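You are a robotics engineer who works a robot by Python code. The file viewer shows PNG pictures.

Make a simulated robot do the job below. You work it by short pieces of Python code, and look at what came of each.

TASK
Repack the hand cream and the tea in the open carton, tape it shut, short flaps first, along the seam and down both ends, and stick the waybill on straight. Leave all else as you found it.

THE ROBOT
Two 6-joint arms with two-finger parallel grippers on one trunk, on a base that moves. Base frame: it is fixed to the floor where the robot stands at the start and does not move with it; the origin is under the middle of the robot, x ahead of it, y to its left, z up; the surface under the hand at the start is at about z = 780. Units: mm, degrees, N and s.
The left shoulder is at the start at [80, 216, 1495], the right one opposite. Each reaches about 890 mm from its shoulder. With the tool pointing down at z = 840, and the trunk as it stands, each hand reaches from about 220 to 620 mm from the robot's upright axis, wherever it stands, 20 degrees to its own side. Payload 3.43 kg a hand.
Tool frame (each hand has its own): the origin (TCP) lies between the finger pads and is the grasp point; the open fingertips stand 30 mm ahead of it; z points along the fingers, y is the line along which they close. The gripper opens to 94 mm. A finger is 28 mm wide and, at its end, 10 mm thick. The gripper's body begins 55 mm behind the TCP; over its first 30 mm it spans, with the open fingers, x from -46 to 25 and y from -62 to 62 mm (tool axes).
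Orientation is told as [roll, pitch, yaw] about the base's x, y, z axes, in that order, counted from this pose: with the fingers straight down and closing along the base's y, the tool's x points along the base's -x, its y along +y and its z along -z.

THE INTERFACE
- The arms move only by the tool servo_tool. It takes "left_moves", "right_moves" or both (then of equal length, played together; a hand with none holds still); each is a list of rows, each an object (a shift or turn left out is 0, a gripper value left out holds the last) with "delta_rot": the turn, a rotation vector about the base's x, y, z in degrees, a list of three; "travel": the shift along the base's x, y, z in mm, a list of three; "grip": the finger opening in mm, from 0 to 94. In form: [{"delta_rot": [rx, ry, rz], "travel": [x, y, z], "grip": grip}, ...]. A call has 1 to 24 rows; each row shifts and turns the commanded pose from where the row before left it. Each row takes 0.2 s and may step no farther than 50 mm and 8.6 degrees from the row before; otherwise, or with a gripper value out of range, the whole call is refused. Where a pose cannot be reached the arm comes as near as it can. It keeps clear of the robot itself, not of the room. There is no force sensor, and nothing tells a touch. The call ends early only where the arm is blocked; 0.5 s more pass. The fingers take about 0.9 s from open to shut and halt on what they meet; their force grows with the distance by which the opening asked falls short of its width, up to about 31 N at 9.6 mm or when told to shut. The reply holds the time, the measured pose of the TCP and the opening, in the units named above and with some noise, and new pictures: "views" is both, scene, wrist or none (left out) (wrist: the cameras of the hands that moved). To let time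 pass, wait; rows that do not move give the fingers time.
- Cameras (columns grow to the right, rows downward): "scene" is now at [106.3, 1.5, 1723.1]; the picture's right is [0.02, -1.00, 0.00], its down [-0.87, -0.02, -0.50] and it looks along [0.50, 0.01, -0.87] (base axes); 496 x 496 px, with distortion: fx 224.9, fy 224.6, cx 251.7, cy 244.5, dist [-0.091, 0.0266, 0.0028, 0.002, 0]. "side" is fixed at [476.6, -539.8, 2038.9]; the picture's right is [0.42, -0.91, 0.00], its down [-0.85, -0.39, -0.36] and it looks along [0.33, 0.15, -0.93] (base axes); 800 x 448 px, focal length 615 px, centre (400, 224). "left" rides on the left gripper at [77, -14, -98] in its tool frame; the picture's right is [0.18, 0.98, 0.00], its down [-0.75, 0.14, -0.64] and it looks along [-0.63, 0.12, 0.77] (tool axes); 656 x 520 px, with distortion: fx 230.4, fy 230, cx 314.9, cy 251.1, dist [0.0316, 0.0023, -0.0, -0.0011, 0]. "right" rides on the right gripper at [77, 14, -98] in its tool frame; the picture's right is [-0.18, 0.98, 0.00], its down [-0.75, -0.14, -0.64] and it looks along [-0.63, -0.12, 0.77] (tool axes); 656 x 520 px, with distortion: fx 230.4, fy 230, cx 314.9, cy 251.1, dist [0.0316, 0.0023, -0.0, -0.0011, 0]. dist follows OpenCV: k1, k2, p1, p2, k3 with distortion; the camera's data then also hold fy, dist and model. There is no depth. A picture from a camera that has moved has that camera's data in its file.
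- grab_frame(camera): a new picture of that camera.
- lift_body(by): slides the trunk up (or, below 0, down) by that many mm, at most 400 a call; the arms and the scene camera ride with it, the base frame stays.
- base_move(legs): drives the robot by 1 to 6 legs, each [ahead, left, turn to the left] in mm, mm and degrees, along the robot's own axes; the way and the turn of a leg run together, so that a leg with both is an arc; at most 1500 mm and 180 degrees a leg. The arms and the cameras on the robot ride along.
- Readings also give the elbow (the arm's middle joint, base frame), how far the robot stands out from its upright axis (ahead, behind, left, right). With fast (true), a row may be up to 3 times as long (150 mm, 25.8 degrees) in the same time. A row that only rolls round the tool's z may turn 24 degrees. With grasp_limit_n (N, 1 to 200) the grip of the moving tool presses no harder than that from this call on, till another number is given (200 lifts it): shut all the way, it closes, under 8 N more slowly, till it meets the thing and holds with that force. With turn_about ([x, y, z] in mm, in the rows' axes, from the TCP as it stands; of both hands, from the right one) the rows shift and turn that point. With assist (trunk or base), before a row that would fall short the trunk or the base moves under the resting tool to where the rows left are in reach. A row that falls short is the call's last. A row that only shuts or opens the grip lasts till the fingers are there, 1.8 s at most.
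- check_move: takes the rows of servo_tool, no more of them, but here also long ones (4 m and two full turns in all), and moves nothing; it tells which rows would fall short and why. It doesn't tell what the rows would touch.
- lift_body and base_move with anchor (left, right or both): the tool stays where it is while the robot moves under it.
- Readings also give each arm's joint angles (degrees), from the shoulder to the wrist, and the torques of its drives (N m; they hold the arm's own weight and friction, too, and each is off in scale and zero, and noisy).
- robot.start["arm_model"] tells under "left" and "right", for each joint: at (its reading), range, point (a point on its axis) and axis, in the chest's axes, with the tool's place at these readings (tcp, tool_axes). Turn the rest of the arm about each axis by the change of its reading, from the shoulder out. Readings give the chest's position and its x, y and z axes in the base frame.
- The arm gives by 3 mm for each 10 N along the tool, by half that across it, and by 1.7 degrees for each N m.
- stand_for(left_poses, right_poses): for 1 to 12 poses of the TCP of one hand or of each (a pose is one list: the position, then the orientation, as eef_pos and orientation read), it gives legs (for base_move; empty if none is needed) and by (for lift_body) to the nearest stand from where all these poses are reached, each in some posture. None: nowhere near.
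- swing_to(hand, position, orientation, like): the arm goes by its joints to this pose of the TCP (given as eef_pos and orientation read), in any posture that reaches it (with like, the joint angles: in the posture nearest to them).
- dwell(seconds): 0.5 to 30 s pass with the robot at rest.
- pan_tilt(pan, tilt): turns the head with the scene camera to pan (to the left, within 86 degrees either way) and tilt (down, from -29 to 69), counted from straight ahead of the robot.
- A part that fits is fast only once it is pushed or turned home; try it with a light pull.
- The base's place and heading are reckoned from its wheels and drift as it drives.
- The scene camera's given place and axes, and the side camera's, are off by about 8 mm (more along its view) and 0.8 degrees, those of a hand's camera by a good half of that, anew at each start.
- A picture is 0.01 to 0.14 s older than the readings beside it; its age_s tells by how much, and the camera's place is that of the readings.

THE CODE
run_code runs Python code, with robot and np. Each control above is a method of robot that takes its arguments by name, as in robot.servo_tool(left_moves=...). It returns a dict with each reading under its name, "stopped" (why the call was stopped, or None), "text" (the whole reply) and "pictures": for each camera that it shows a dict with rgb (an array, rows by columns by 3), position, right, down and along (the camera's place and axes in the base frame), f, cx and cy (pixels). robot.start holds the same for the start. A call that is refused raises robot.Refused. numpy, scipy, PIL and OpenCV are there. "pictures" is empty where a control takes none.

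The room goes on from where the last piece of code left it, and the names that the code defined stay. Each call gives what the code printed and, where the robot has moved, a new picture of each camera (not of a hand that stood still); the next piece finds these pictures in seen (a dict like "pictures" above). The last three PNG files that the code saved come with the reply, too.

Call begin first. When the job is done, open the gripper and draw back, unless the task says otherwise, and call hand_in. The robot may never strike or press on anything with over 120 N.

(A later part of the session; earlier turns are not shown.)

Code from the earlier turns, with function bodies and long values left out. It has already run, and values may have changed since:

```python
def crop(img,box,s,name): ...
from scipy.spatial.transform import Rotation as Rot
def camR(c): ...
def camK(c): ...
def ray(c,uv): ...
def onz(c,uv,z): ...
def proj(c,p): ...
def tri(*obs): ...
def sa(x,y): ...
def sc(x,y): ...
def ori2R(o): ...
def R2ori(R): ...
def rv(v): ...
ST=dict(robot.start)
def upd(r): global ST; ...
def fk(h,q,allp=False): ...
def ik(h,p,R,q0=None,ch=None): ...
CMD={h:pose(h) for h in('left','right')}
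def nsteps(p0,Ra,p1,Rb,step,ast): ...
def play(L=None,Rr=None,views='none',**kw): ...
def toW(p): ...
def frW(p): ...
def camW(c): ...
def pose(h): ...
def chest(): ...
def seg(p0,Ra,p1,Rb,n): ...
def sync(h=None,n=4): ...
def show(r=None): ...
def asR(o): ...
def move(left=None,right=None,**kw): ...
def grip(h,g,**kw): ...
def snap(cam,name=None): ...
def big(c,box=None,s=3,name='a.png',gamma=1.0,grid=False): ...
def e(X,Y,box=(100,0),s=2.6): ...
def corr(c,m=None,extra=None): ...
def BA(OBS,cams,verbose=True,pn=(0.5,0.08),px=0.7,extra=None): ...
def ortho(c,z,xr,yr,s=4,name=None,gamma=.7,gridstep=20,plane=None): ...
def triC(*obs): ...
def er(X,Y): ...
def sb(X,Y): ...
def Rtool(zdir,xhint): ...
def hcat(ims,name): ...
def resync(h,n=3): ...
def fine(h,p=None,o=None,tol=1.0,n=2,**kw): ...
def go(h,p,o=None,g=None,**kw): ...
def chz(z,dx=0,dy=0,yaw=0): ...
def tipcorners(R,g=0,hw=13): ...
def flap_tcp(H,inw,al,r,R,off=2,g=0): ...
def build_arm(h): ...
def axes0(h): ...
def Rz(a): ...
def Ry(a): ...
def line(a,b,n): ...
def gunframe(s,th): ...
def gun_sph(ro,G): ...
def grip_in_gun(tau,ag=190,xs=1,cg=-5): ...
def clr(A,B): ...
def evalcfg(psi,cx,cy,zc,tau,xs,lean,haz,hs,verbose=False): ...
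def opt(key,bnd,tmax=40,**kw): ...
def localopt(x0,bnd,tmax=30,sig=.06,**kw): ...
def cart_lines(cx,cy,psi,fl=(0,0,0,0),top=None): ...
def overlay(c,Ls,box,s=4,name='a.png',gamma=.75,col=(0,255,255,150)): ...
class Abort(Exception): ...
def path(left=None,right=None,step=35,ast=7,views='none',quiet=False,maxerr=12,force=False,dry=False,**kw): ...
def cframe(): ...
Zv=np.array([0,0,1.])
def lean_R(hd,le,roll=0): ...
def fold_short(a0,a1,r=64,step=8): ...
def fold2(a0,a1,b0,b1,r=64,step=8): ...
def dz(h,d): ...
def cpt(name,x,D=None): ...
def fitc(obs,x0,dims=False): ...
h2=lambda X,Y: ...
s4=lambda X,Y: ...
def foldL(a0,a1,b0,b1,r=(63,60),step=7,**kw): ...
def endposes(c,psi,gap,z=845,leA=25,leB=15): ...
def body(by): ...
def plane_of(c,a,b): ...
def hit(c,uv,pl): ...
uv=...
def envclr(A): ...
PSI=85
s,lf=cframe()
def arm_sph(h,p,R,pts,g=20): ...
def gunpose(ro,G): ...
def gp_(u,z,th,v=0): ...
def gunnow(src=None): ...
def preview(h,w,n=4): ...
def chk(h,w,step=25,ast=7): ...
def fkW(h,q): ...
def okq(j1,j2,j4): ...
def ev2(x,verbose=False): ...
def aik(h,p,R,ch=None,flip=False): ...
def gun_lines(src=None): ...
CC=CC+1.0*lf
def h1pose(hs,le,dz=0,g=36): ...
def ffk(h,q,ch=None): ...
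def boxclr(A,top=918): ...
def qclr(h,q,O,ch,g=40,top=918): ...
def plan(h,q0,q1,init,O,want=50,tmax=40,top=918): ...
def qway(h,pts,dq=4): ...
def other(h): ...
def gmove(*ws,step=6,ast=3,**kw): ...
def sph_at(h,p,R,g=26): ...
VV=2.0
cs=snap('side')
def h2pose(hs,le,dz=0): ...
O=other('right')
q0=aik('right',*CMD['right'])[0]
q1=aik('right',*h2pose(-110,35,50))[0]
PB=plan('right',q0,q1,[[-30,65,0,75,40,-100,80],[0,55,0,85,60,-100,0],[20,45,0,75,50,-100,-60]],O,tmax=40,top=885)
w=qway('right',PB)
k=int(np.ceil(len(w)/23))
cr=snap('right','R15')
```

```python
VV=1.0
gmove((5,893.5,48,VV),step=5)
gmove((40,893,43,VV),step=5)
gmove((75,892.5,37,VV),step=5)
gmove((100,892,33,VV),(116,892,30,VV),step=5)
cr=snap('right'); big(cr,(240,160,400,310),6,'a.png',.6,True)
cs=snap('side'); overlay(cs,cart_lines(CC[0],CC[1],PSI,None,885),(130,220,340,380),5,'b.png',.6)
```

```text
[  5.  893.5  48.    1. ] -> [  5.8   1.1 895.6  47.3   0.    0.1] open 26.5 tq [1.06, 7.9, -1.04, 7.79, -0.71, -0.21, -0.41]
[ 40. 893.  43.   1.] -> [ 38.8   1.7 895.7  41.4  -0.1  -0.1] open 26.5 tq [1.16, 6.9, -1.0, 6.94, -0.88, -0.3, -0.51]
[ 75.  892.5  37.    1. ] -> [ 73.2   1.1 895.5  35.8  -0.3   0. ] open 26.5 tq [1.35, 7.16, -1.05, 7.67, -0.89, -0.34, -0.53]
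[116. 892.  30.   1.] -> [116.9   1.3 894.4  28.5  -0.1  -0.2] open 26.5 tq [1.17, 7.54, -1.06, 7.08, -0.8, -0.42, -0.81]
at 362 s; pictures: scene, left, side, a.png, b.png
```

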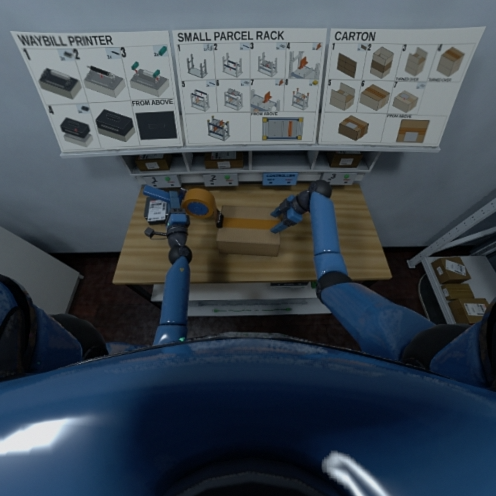

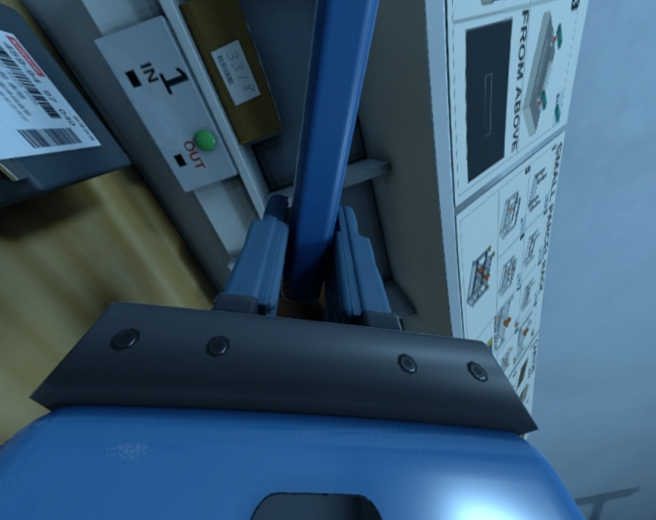

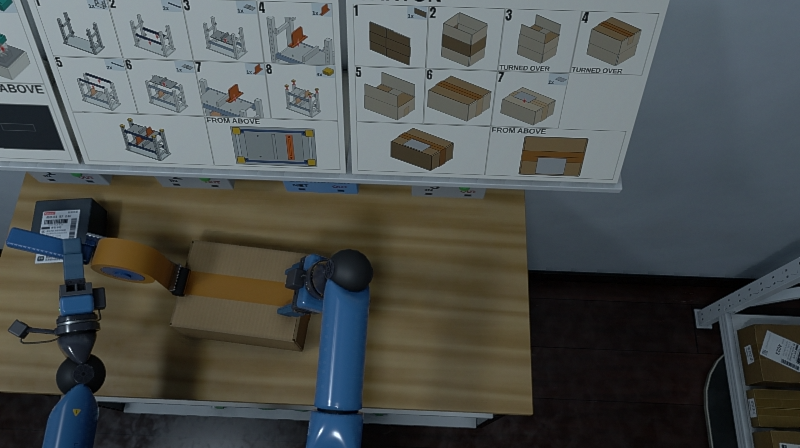

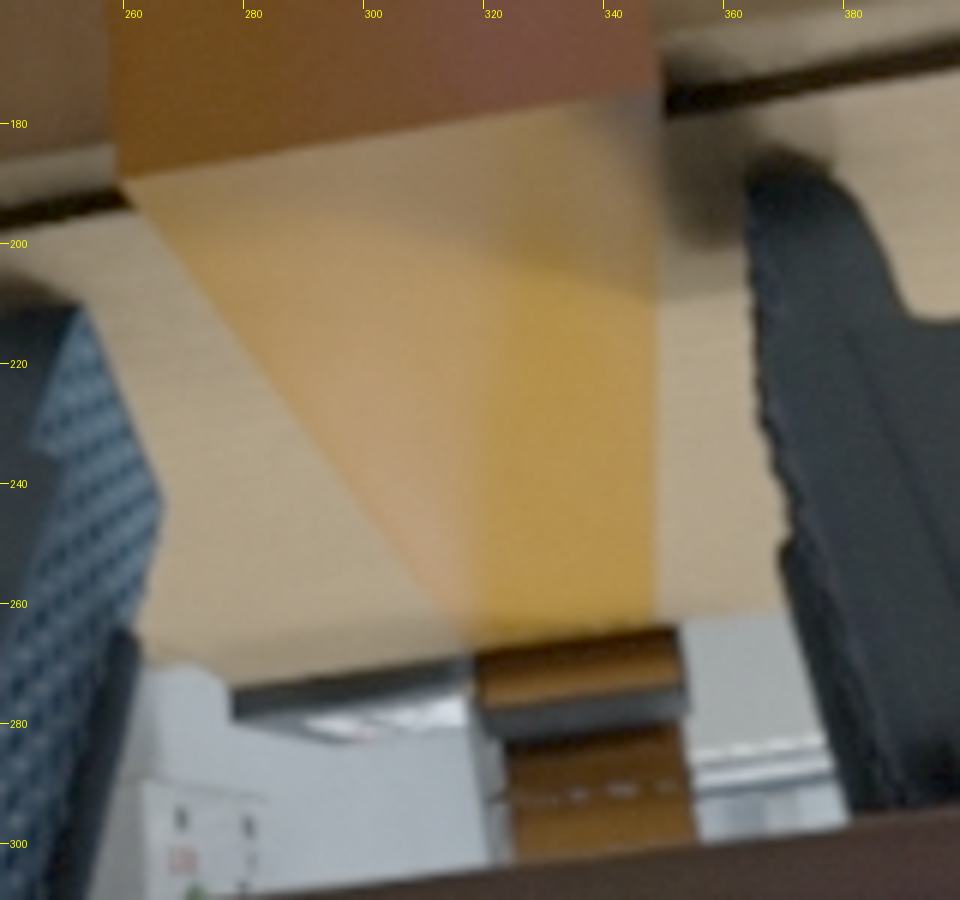

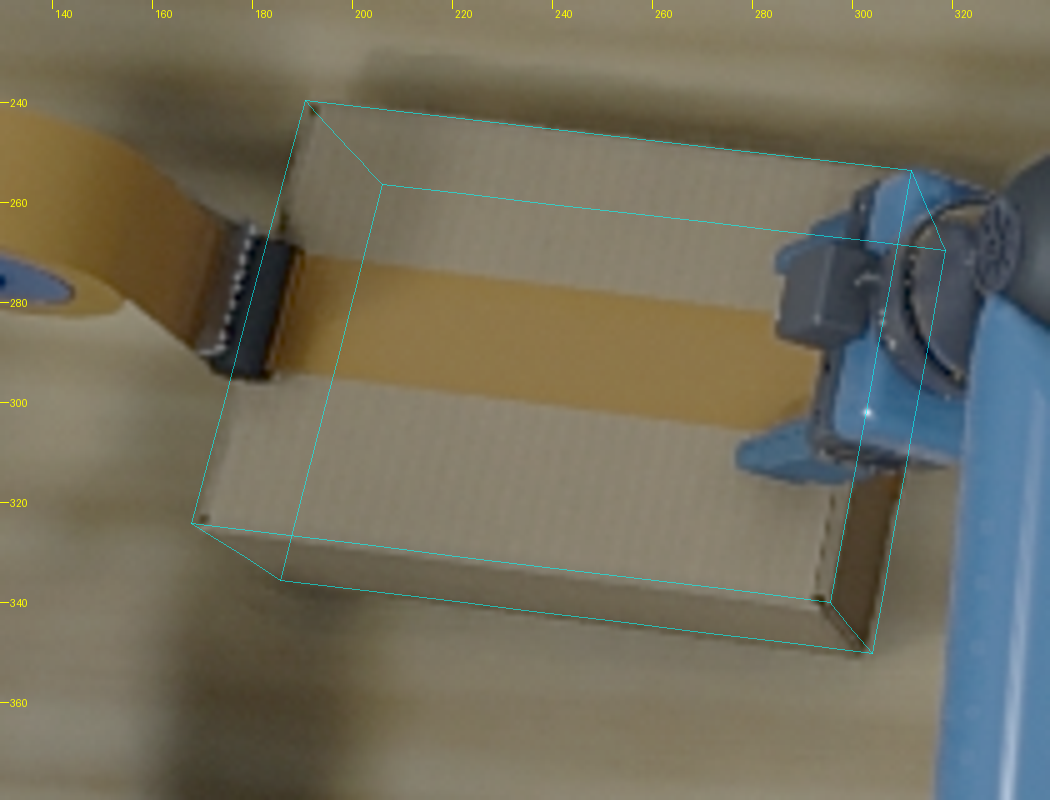

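```python
print(chk('left',[gp_(132,880,30,VV),gp_(132,845,30,VV),gp_(132,808,30,VV),gp_(134,808,50,VV),gp_(140,808,62,VV)])['text'])
gmove((123,891.5,30,VV),(128,889,30,VV),step=3)
gmove((131.5,884,30,VV),(132.5,878,30,VV),step=3)
gmove((132.5,868,30,VV),step=3)
gmove((132.5,855,30,VV),step=4)
cs=snap('side'); overlay(cs,cart_lines(CC[0],CC[1],PSI,None,885),(130,220,340,380),5,'b.png',.6)
cc=snap('scene'); big(cc,(170,170,290,280),8,'c.png',.6,True)
```

```text
every row is in reach
[128. 889.  30.   1.] -> [130.3   1.  889.3  29.3  -0.1   0. ] open 26.5 tq [-0.18, 7.72, -1.05, 7.21, -0.47, -0.12, -0.39]
[132.5 878.   30.    1. ] -> [136.    2.9 874.9  30.7  -0.4  -0.1] open 26.5 tq [0.08, 10.98, -1.09, 10.84, -0.01, -1.23, 0.55]
[132.5 868.   30.    1. ] -> [135.9   0.4 865.1  30.2  -0.1  -0.1] open 26.5 tq [0.27, 10.54, -1.08, 11.03, -0.06, -1.4, 0.51]
[132.5 855.   30.    1. ] -> [135.5   1.4 854.5  30.4  -0.   -0.1] open 26.5 tq [-1.02, 9.94, -1.03, 10.24, 0.11, -1.33, 0.59]
at 368 s; pictures: scene, left, side, b.png, c.png
```

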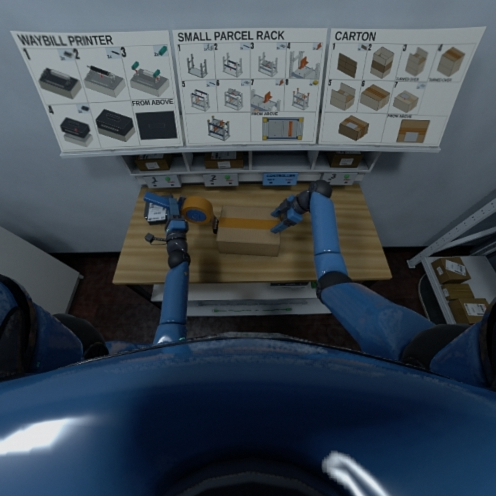

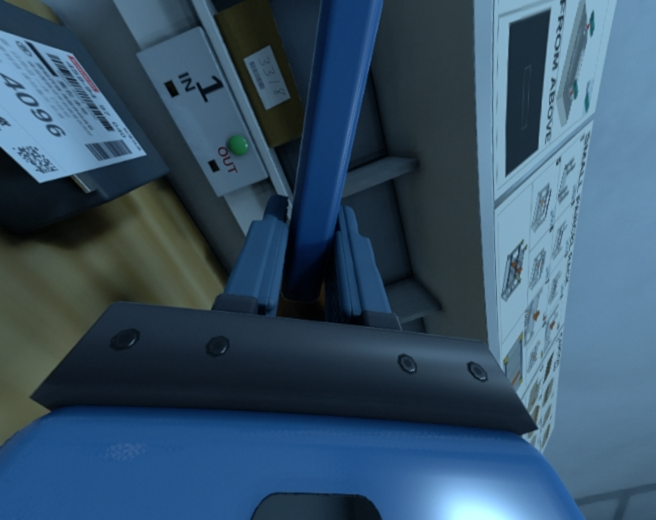

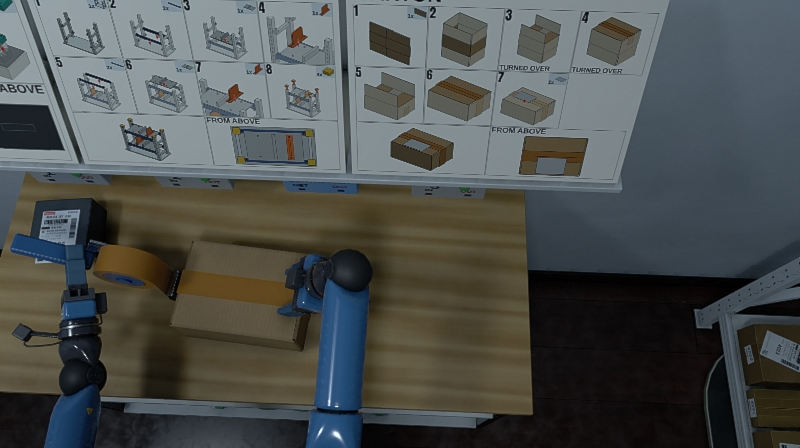

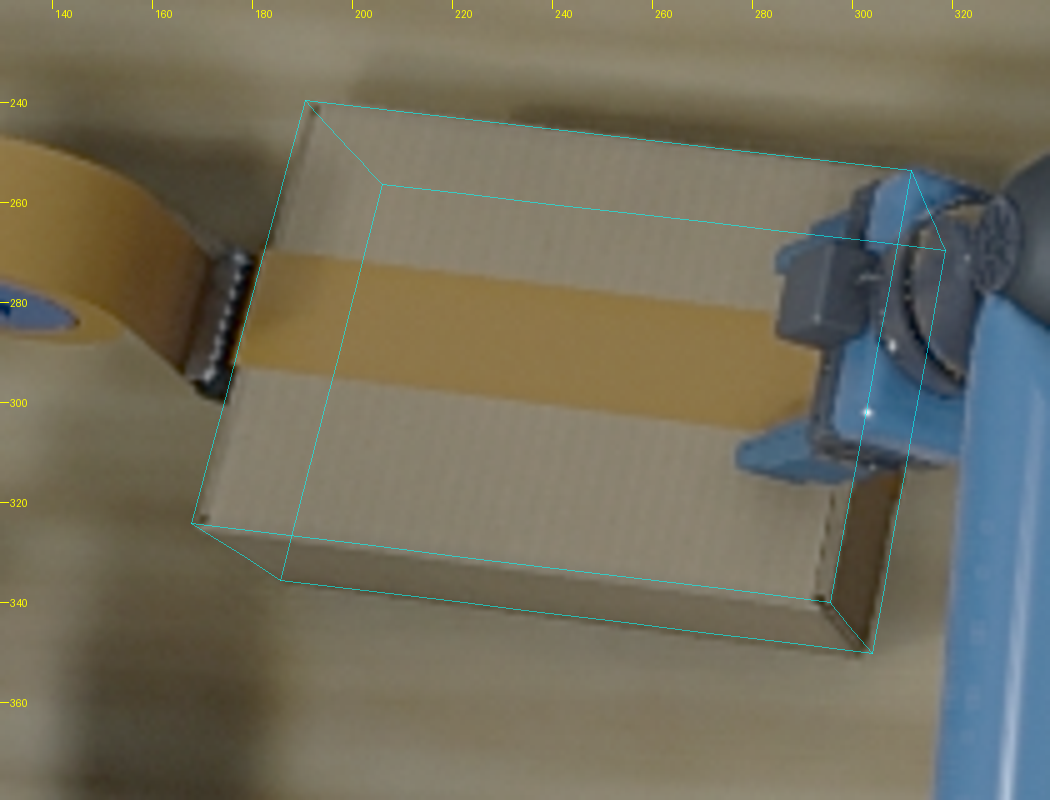

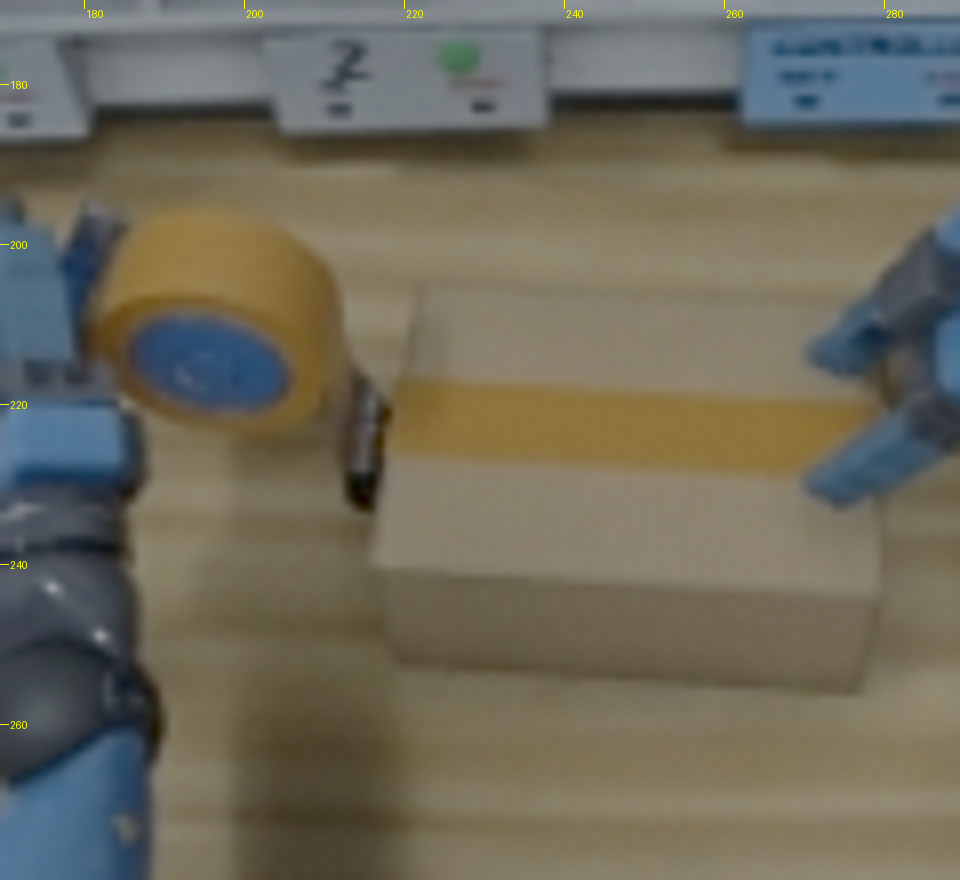

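```python
gmove((131,850,30,VV),(131,835,30,VV),step=4)
gmove((131,822,30,VV),step=4)
gmove((131,810,30,VV),step=4)
for th in(38,43,47,50):
    gmove((131,810,th,VV),step=10,ast=2)
cs=snap('side'); overlay(cs,cart_lines(CC[0],CC[1],PSI,None,885),(100,220,340,380),4.5,'b.png',.6)
cc=snap('scene'); big(cc,(170,170,290,280),8,'c.png',.6,True)
```

```text
[131. 835.  30.   1.] -> [134.8   2.4 832.1  30.7  -0.2  -0.2] open 26.5 tq [-1.04, 10.88, -1.08, 10.06, 0.09, -1.16, 0.79]
[131. 822.  30.   1.] -> [133.5   2.7 817.7  30.6  -0.1  -0.2] open 26.5 tq [-1.25, 10.54, -1.07, 10.05, 0.08, -1.43, 0.71]
[131. 810.  30.   1.] -> [135.1   1.1 807.   30.6  -0.1   0. ] open 26.5 tq [-0.74, 10.7, -1.05, 10.15, 0.09, -1.57, 0.65]
[131. 810.  38.   1.] -> [133.5   0.1 807.3  38.5  -0.5   0. ] open 26.5 tq [-1.35, 11.16, -1.09, 10.32, -0.01, -1.23, 0.82]
[131. 810.  43.   1.] -> [133.9   3.  808.6  43.5  -0.5   0.4] open 26.5 tq [-1.04, 10.68, -1.06, 10.76, 0.15, -1.39, 0.72]
[131. 810.  47.   1.] -> [137.    0.9 808.6  47.4  -0.1   0.5] open 26.5 tq [-4.39, 8.89, -1.06, 9.55, -0.15, -0.7, 0.86]
[131. 810.  50.   1.] -> [140.3   0.2 811.   50.9   0.1   0.5] open 26.6 tq [-5.88, 7.72, -1.06, 6.94, -0.37, 0.16, 1.0]
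at 375 s; pictures: scene, left, side, b.png, c.png
```

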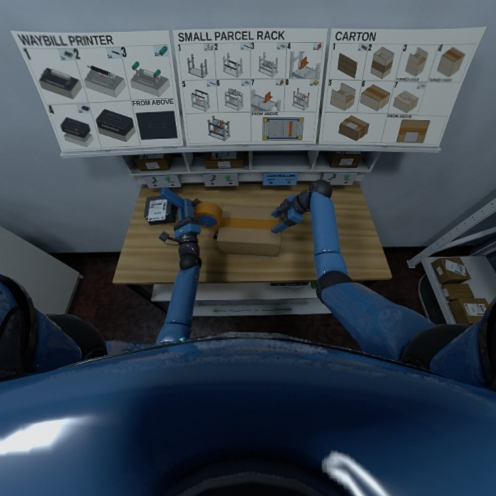

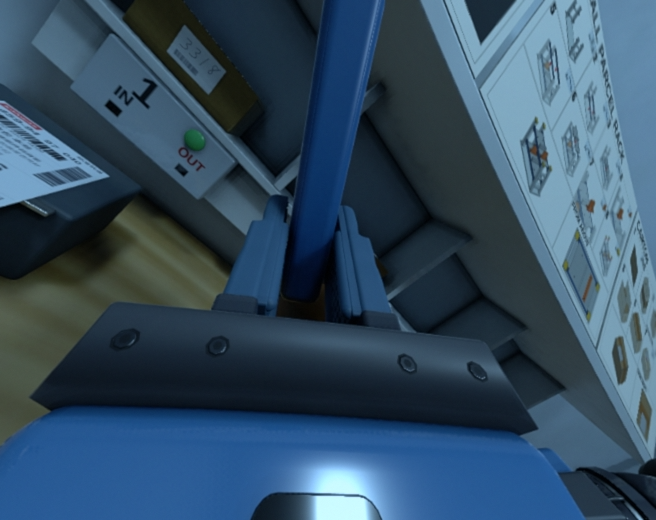

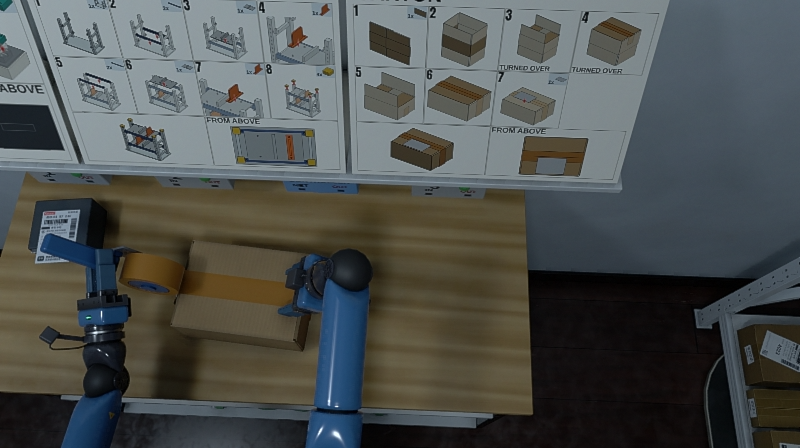

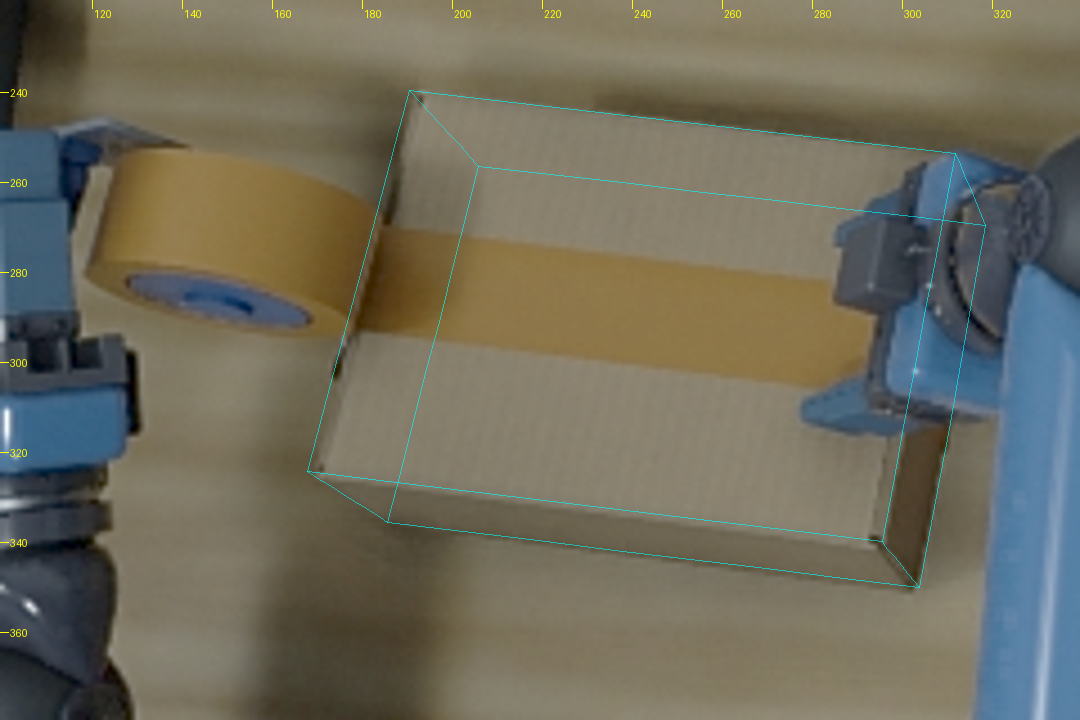

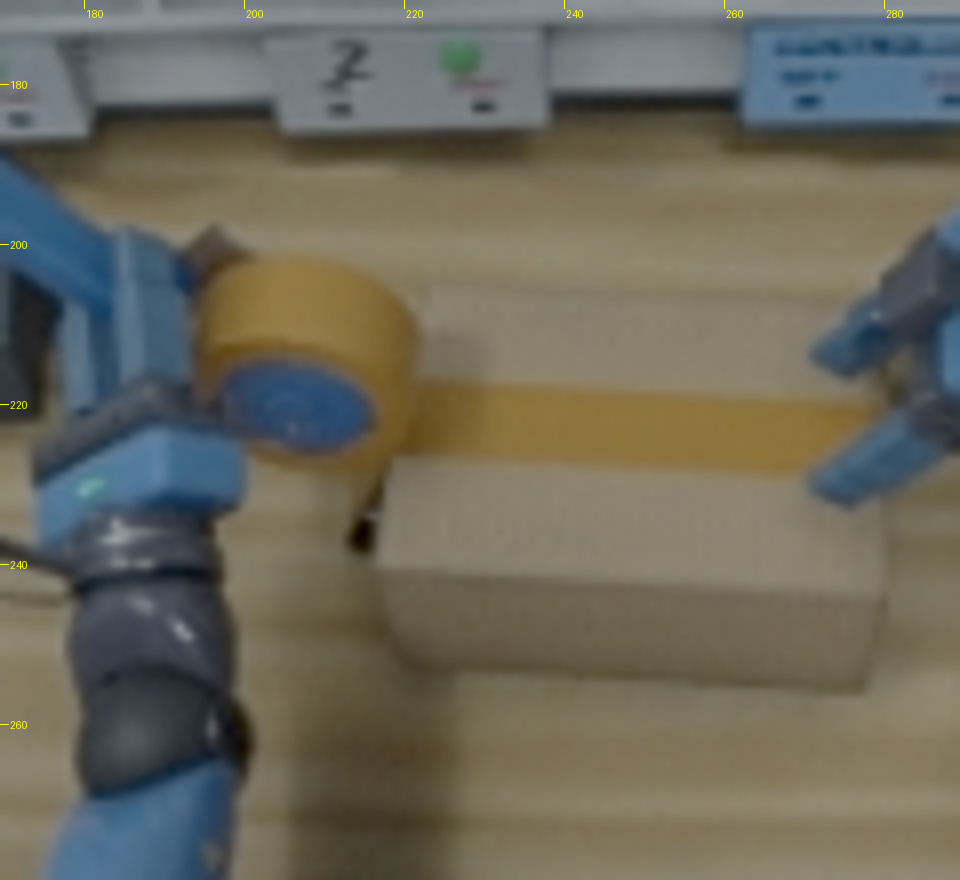

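```python
gmove((134,806,50,VV),step=2)
gmove((146,806,50,VV),step=3)
gmove((160,806,50,VV),step=3)
cs=snap('side'); big(cs,(120,240,230,340),9,'b.png',.55,True)
cc=snap('scene'); big(cc,(185,190,245,260),14,'c.png',.55,True)
```

```text
[134. 806.  50.   1.] -> [137.5  -0.2 809.7  49.5   0.3   0.4] open 26.6 tq [-5.28, 6.64, -1.03, 5.57, -0.57, 0.49, 0.46]
[146. 806.  50.   1.] -> [147.7   2.  804.2  50.   -0.3   0.2] open 26.5 tq [0.83, 11.45, -1.1, 10.3, -0.11, -1.81, 0.32]
[160. 806.  50.   1.] -> [161.9   2.2 805.3  49.8  -0.4   0.8] open 26.5 tq [0.85, 11.44, -1.04, 10.34, -0.05, -1.82, 0.3]
at 380 s; pictures: scene, left, side, b.png, c.png
```

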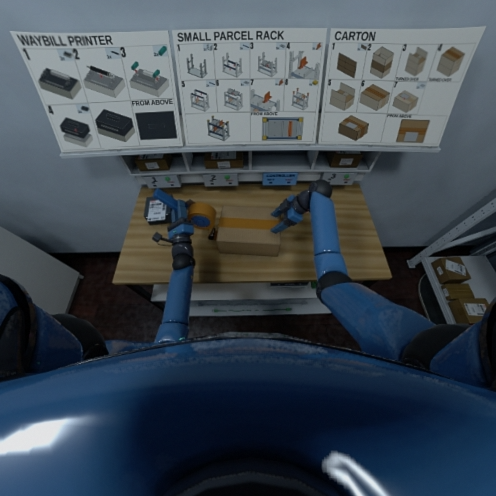

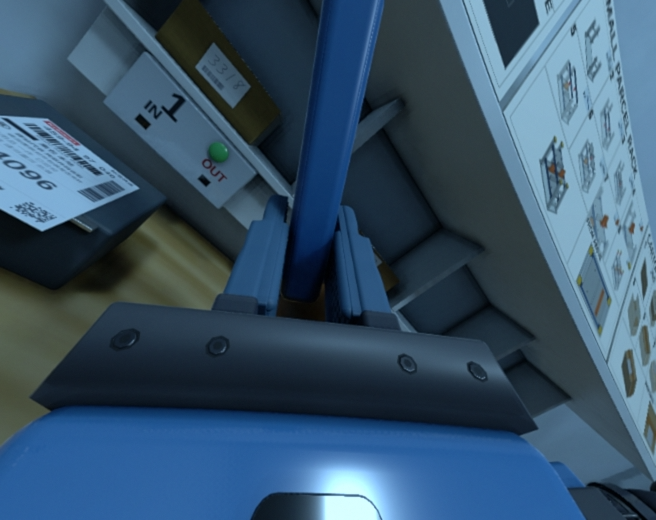

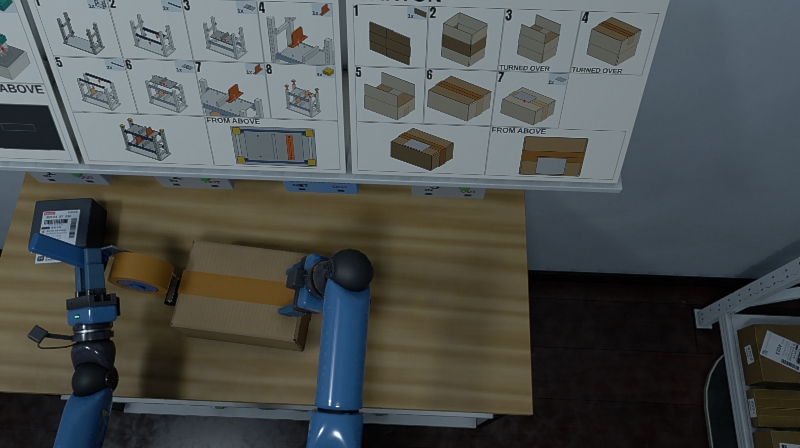

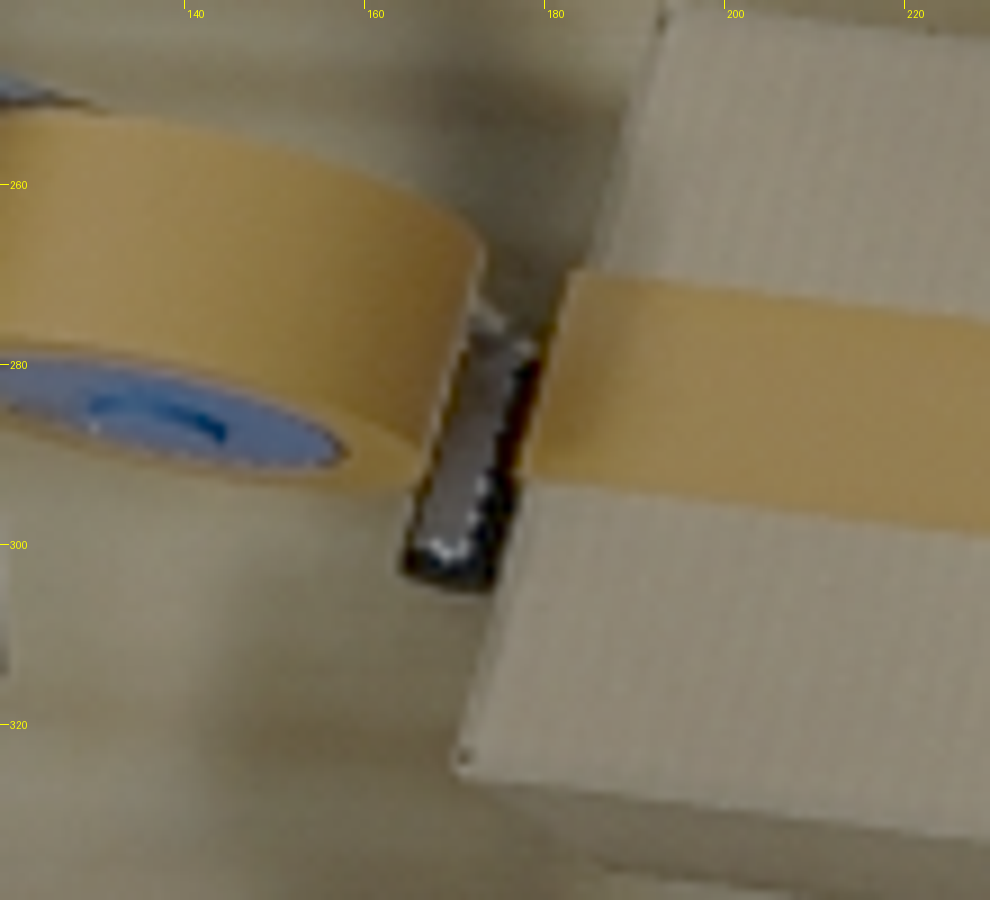

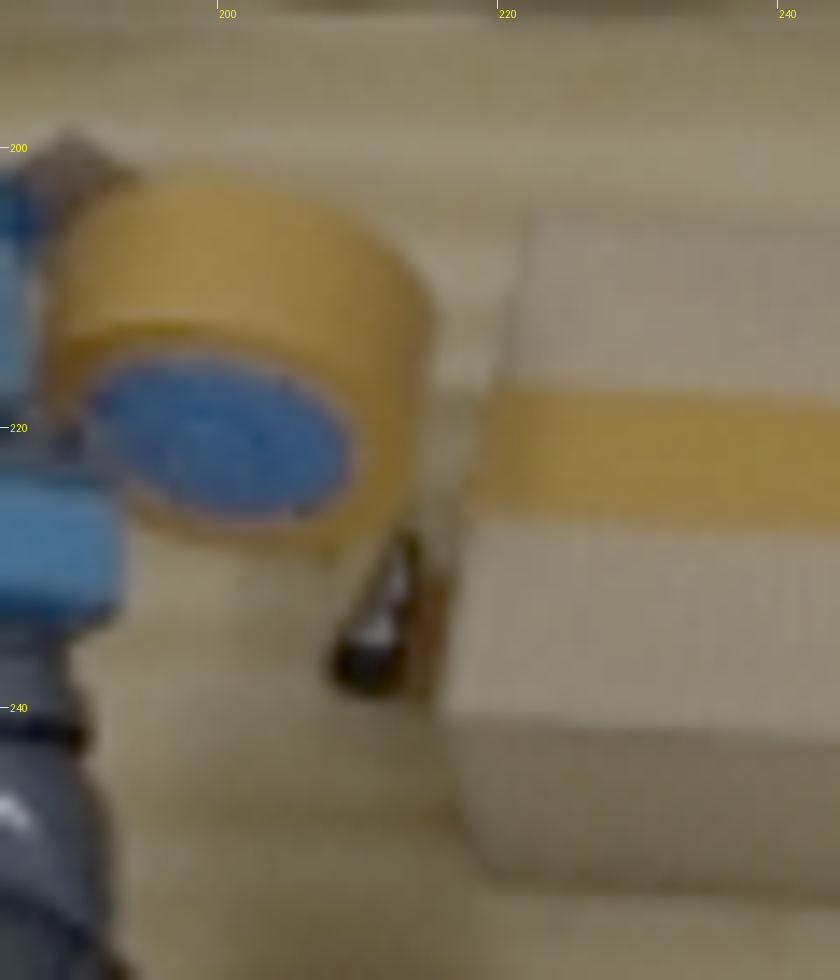

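```python
path(right=[h2pose(-92,35,15)],step=6,quiet=True); path(right=[h2pose(-100,35,60)],quiet=True)
O=other('right'); ch=chest()
for p,o in(([425,85,850],[0,-20,10]),([430,70,860],[0,-25,15]),([420,95,845],[15,-20,0]),([420,105,845],[25,-20,0])):
    q=aik('right',p,ori2R(o))[0]; print(p,o,q,qclr('right',q,O,ch,94,885))
print(gunnow())
```

```text
[425, 85, 850] [0, -20, 10] [-45.4  17.4   0.   81.4 -10.7 -81.9  32.4] [ 22.6 273.6  33.1  38.5  57.9 215.6]
[430, 70, 860] [0, -25, 15] [-43.8  13.5   0.   87.5 -10.9 -78.4  26. ] [ 37.5 281.4  21.3  49.   65.8 205.3]
[420, 95, 845] [15, -20, 0] [-42.8  13.5   0.   84.9  -0.8 -73.5  37.2] [ 22.4 280.4  44.   20.8  71.1 190.6]
[420, 105, 845] [25, -20, 0] [-40.   11.6   0.   85.4   9.4 -66.7  31.2] [ 19.6 280.2  42.7  13.4  85.  170.2]
[163.6  -0.  804.4  49.9  -0.5   0.9]
at 382 s; pictures: scene, right, side
```

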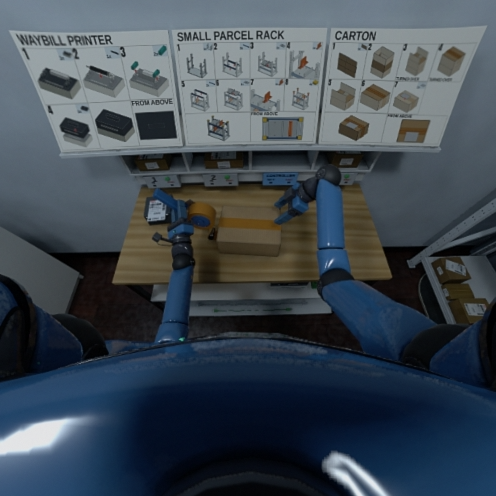

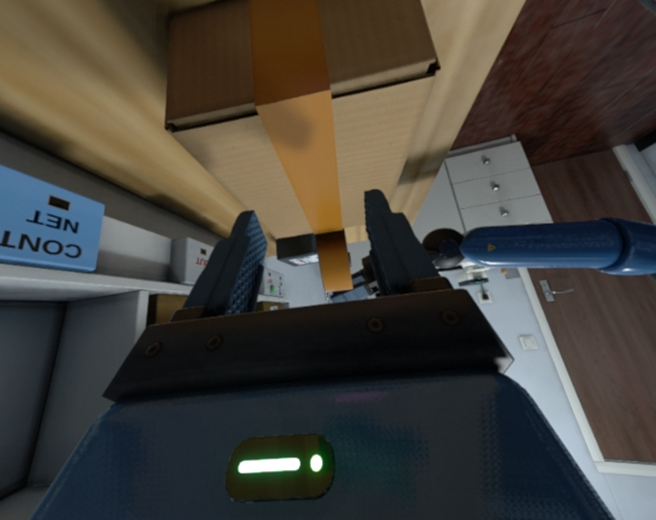

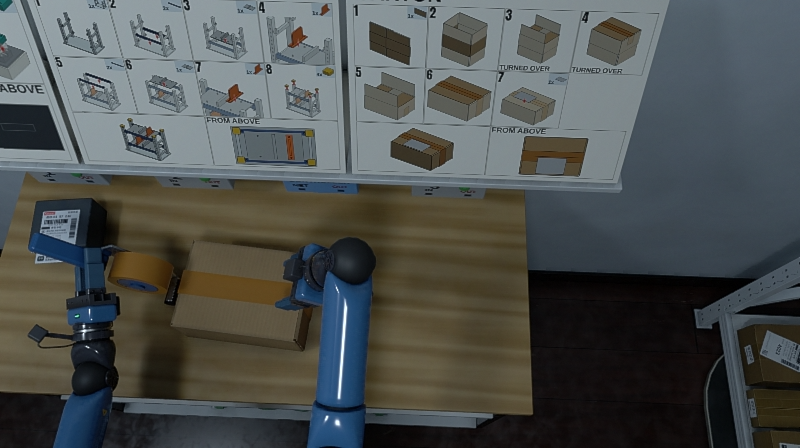

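```python
def campos(h,p,R): return np.array(p)+R@np.array([77,14 if h=='right' else -14,-98])
best=None;rng=np.random.default_rng(2);tgt=CC+140*s+820*Zv
for i in range(5000):
    p=np.array([rng.uniform(370,460),rng.uniform(50,170),rng.uniform(825,880)]);o=[rng.uniform(-10,50),rng.uniform(-40,0),rng.uniform(-40,30)];R=ori2R(o)
    q=aik('right',p,R)[0];c=qclr('right',q,O,ch,94,885)
    if c[0]<22 or c[2]<32 or c[3]<14 or c[4]<25: continue
    cp_=campos('right',p,R);d=R.T@(tgt-cp_);ang=np.degrees(np.arctan2(-d[0],d[2]))
    if not(0<ang<45) or abs(np.degrees(np.arctan2(d[1],np.hypot(d[0],d[2])))+3)>(14 if ang>20 else 40): continue
    sc_=(cp_-CC)@s-.1*np.linalg.norm(tgt-cp_)
    if best is None or sc_>best[0]: best=(sc_,p,o,q,c,(cp_-CC)@s,cp_)
print(best)
q0=aik('right',*CMD['right'])[0]
PC=plan('right',q0,best[3],[aik('right',[450,-60,980],ori2R([10,-30,30]))[0],aik('right',best[1]+[-10,-50,40],ori2R(best[2]))[0]],O,want=35,tmax=15,top=885)
```

```text
(np.float64(100.14376664610867), array([451.8, 104.5, 869.3]), [20.551420917369498, -9.59377680567269, -18.582264262852945], array([-39.6,  20.3,   0. ,  80. ,   4.2, -78.1,  53.5]), array([ 22.1, 228.3,  32.4,  39.3,  86.8, 204.2]), np.float64(124.3804990393918), array([357.8, 113.7, 951.8]))
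[  -0.5   28.5    0.    82.9   36.6 -105.9  -75.4] [ 538.8 -144.7  977.6] 35
[ -23.5   23.3    0.    85.8   31.5 -101.9    8. ] [451.   35.2 940.2] 35
[-30.8  19.5   0.   83.9  22.2 -95.6  30.8] [418.   60.6 885.3] 28
[-39.6  20.3   0.   80.    4.2 -78.1  53.5] [451.8 104.5 869.3] 0
at 382 s; pictures: none, as the robot has not moved
```

```python
w=qway('right',PC); print(chk('right',w[2::3]+[w[-1]])['text']); w[0]=w[0]+(94,)
path(right=w,step=30,ast=8); show()
cr=snap('right','R16'); uv=proj(corr(cr),tgt); bx=(int(uv[0]-70),int(uv[1]-60),int(uv[0]+70),int(uv[1]+90))
hcat([big(cr,bx,5,None,.5,True),overlay(cr,gun_lines()+cart_lines(CC[0],CC[1],PSI,None,885),bx,5,None,.5)],'a.png')
```

```text
every row is in reach
right err [  2.2 -19.7  41.4] 9.6
clock: 386.9
left_eef_pos: [557.2, 136.3, 966.8]
left_orientation: [111.8, 46.2, -42.5]
left_opening: 26.5
left_joint angles: [4.7, -2.8, 0.0, 84.3, -163.8, -24.6, 25.1]
left_joint torques: [0.43, 10.06, -0.98, 10.29, -0.04, -1.86, 0.27]
left_elbow: [103.6, -97.8, 1000.2]
right_eef_pos: [504.2, -80.7, 917.9]
right_orientation: [20.0, 2.0, 26.4]
right_opening: 93.8
right_joint angles: [-30.7, 21.3, 0.0, 88.6, 19.3, -102.0, 29.9]
right_joint torques: [0.57, 13.38, 0.77, 7.08, 0.31, -0.04, -0.11]
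right_elbow: [337.3, -384.6, 1040.7]
right joints allow a turn about the tool's z of: [140.0, -200.0]
trunk travel left (down, up): [-698.0, 142.0]
robot x, y, heading: [85.3, -339.5, 20.0]
stands out: [639.0, 397.0, 364.0, 353.0]
chest position: [91.3, -333.7, 1364.9]
chest axes: [[0.9398, 0.3416, -0.0062], [-0.3416, 0.9398, -0.0019], [0.0052, 0.0039, 1.0]]
head pan, tilt: [1.1, 60.3]
stopped in row 21 (right hand): the arm was blocked; the commanded pose is now the measured one
Traceback (most recent call last):
  File "code86", line 3, in <module>
    path(right=w,step=30,ast=8); show()
    ~~~~^^^^^^^^^^^^^^^^^^^^^^^
  File "code31", line 43, in path
    print(r['text']); raise Abort('fell short or stopped')
                      ^^^^^^^^^^^^^^^^^^^^^^^^^^^^^^^^^^^^
Abort: fell short or stopped
at 387 s; pictures: scene, right, left, side
```

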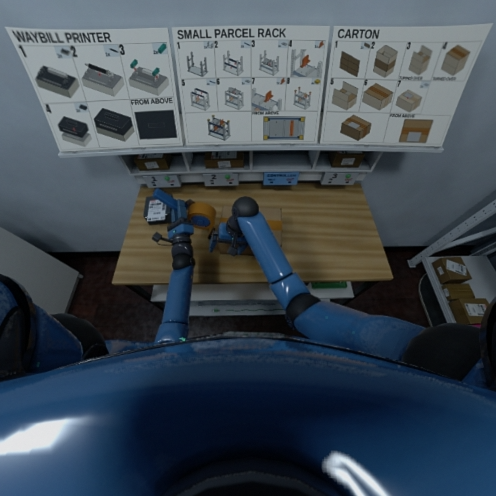

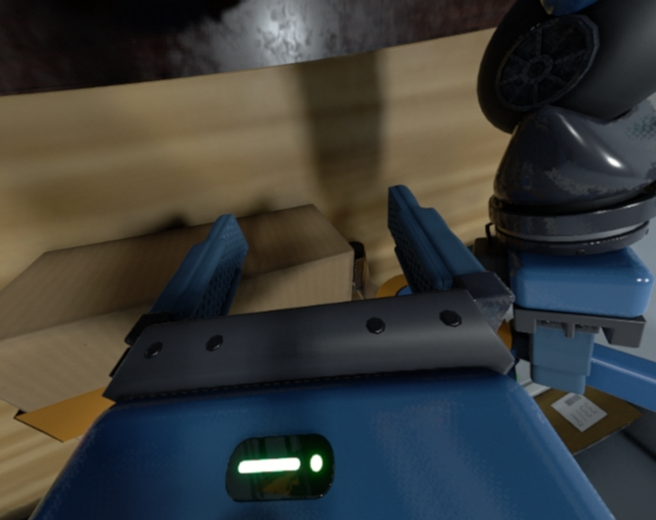

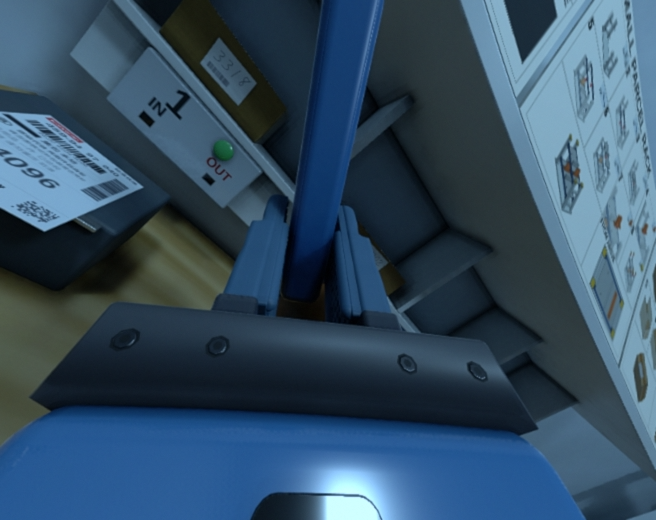

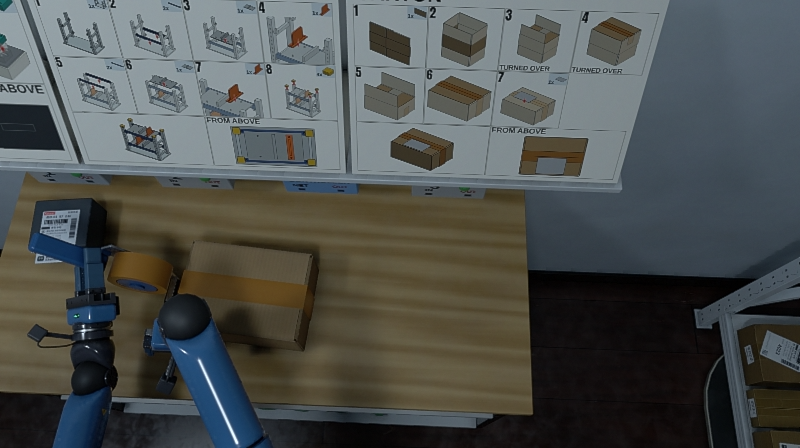

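```python
CMD['right']=pose('right'); print(pose('right')[0],gunnow())
cs=snap('side'); overlay(cs,cart_lines(CC[0],CC[1],PSI,None,885),(130,220,340,380),5,'b.png',.6)
def safe(h,w,g,top=885,n=5):
    prev=CMD[h];O=other(h);ch=chest();m=np.full(6,999.)
    for t in w:
        R1=prev[1] if len(t)<2 or t[1] is None else asR(t[1]); p1=np.array(t[0],float)
        for k in np.linspace(0,1,n+1)[1:]:
            p=prev[0]+(p1-prev[0])*k;R=rv(Rot.from_matrix(R1@prev[1].T).as_rotvec(degrees=True)*k)@prev[1]
            m=np.minimum(m,qclr(h,aik(h,p,R)[0],O,ch,g,top)-[0,15,20,0,10,0])
        prev=(p1,R1)
    print('clear: arm,env,carton,table,joint*5,sing',m); return m
p=CMD['right'][0]; w=[(p+[-35,0,15],),([410,85,900],best[2]),([425,100,869],best[2]),(best[1]+[-8,-2,0],best[2])]
safe('right',w,94)
```

```text
[432.2  54.9 917.9] [165.8  -3.7 800.4  49.8  -0.6   0.6]
clear: arm,env,carton,table,joint*5,sing [ 24.1 167.1  20.2  39.   45.6 208.1]
at 387 s; pictures: b.png
```

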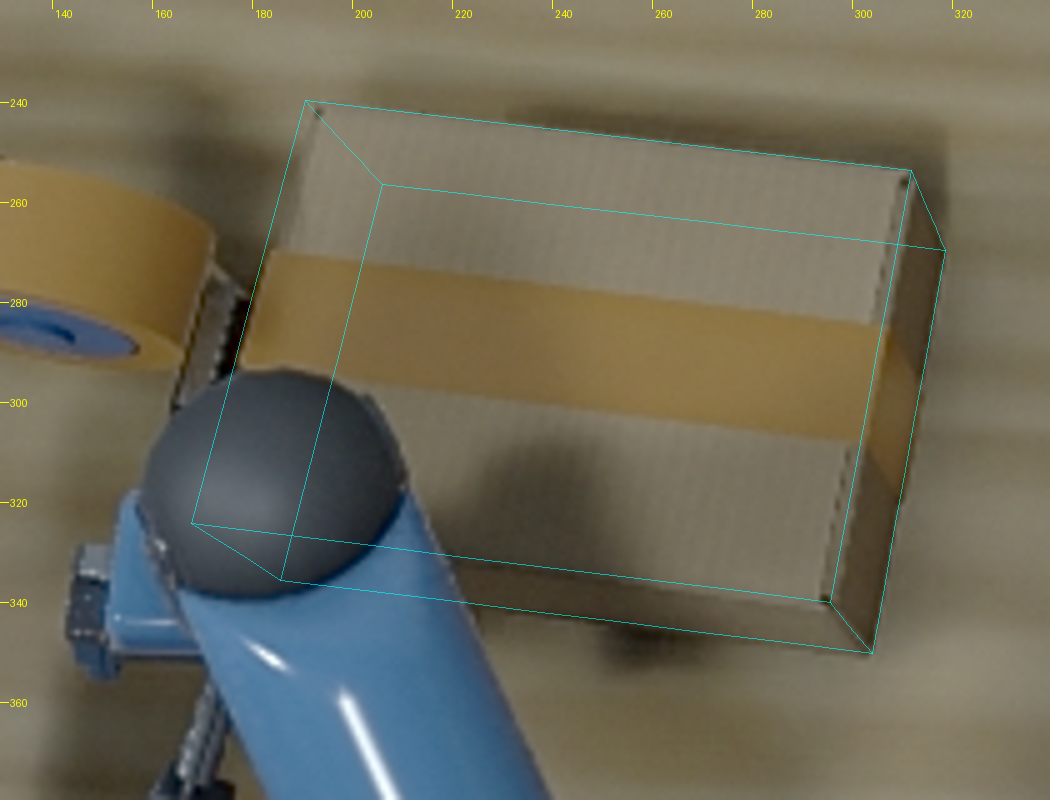

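```python
ww=qway('right',PC); O=other('right');ch=chest()
for i,(p,R) in enumerate(ww):
    if i>=12: q=aik('right',p,R)[0]; print(i+1,p,R2ori(R),q,qclr('right',q,O,ch,94,885)-[0,15,20,0,10,0])
upd(robot.dwell(seconds=1)); print(ST['chest position'],ST['chest axes'],gunnow(),pose('right')[0],ST['left_joint torques'],ST['right_joint torques'])
```

```text
13 [471.6  16.4 941.5] [ 30.1 -10.   26.9] [ -20.4   24.     0.    85.4   32.1 -102.4   -3.1] [ 89.6 112.5   2.2 104.7  62.9 277.3]
14 [464.   27.2 939.1] [30.6 -7.2 23.3] [ -21.9   23.6    0.    85.6   31.8 -102.2    2.4] [ 85.3 118.4  -0.8 101.7  64.2 276.5]
15 [456.   37.8 936.8] [30.8 -4.4 19.8] [ -23.5   23.3    0.    85.8   31.5 -101.9    8. ] [ 75.9 124.6  -3.5  99.   65.6 275.7]
16 [450.8  42.7 927.4] [29.7 -2.5 16.9] [ -24.7   22.7    0.    85.5   29.9 -100.8   11.8] [ 68.9 131.3 -12.1  90.3  70.8 272.5]
17 [445.5  47.4 918.1] [28.5 -0.8 13.9] [-25.9  22.    0.   85.2  28.4 -99.8  15.6] [ 63.1 138.6  -4.7  81.8  76.  269.4]
18 [439.9  51.8 908.9] [27.2  0.7 10.8] [-27.1  21.4   0.   84.9  26.8 -98.8  19.4] [ 58.9 146.2   3.3  73.5  81.2 266.3]
19 [434.3  55.8 899.8] [25.8  2.1  7.8] [-28.4  20.8   0.   84.6  25.3 -97.7  23.2] [ 54.3 154.3   9.2  65.4  86.4 263.2]
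20 [428.6  59.6 890.8] [24.3  3.2  4.7] [-29.6  20.1   0.   84.3  23.7 -96.7  27. ] [ 50.2 162.8  18.2  57.5  91.6 260.1]
21 [422.7  63.1 882. ] [22.8  4.1  1.6] [-30.8  19.5   0.   84.   22.2 -95.6  30.8] [ 47.7 171.6  26.3  49.8  96.8 256.9]
22 [426.8  67.7 878.7] [21.8  3.  -1. ] [-31.8  19.6   0.   83.5  20.2 -93.7  33.3] [ 48.4 175.2  25.2  47.3 106.5 251.1]
23 [430.8  72.4 875.7] [21.   1.7 -3.4] [-32.8  19.7   0.   83.1  18.2 -91.7  35.9] [ 49.2 178.9  24.3  44.9 111.2 245.2]
24 [434.8  77.  873.1] [20.3  0.2 -5.8] [-33.8  19.7   0.   82.6  16.2 -89.8  38.4] [ 45.2 182.7  22.8  42.9 106.2 239.4]
25 [438.6  81.8 870.9] [19.8 -1.2 -8.1] [-34.7  19.8   0.   82.2  14.2 -87.8  40.9] [ 41.5 186.7  20.3  41.  101.3 233.5]
26 [442.5  86.6 869.1] [ 19.5  -2.8 -10.3] [-35.7  19.9   0.   81.8  12.2 -85.9  43.4] [ 38.1 190.8  17.8  39.5  96.4 227.7]
27 [446.2  91.5 867.6] [ 19.4  -4.4 -12.5] [-36.7  20.    0.   81.3  10.2 -83.9  45.9] [ 34.9 195.1  15.3  38.2  91.5 221.8]
28 [449.7  96.5 866.6] [ 19.6  -6.  -14.5] [-37.7  20.1   0.   80.9   8.2 -82.   48.5] [ 31.  199.4  12.9  37.1  86.6 216. ]
29 [453.2 101.7 866. ] [ 19.9  -7.7 -16.6] [-38.7  20.2   0.   80.5   6.2 -80.   51. ] [ 26.6 204.   10.5  36.4  81.7 210.1]
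30 [456.4 107.  865.7] [ 20.4  -9.3 -18.5] [-39.7  20.3   0.   80.    4.2 -78.1  53.5] [ 22.2 208.6   8.2  35.9  76.7 204.2]
[83.2, -339.7, 1366.4] [[0.94, 0.3411, 0.0003], [-0.3411, 0.94, 0.0], [-0.0003, -0.0001, 1.0]] [162.1   1.9 803.1  49.8  -0.4   0.8] [426.8  52.6 921.7] [0.65, 10.69, -1.02, 10.74, -0.06, -1.68, 0.32] [0.79, 14.48, 0.76, 6.77, 0.31, 0.08, -0.13]
at 388 s; pictures: scene, right, left, side
```

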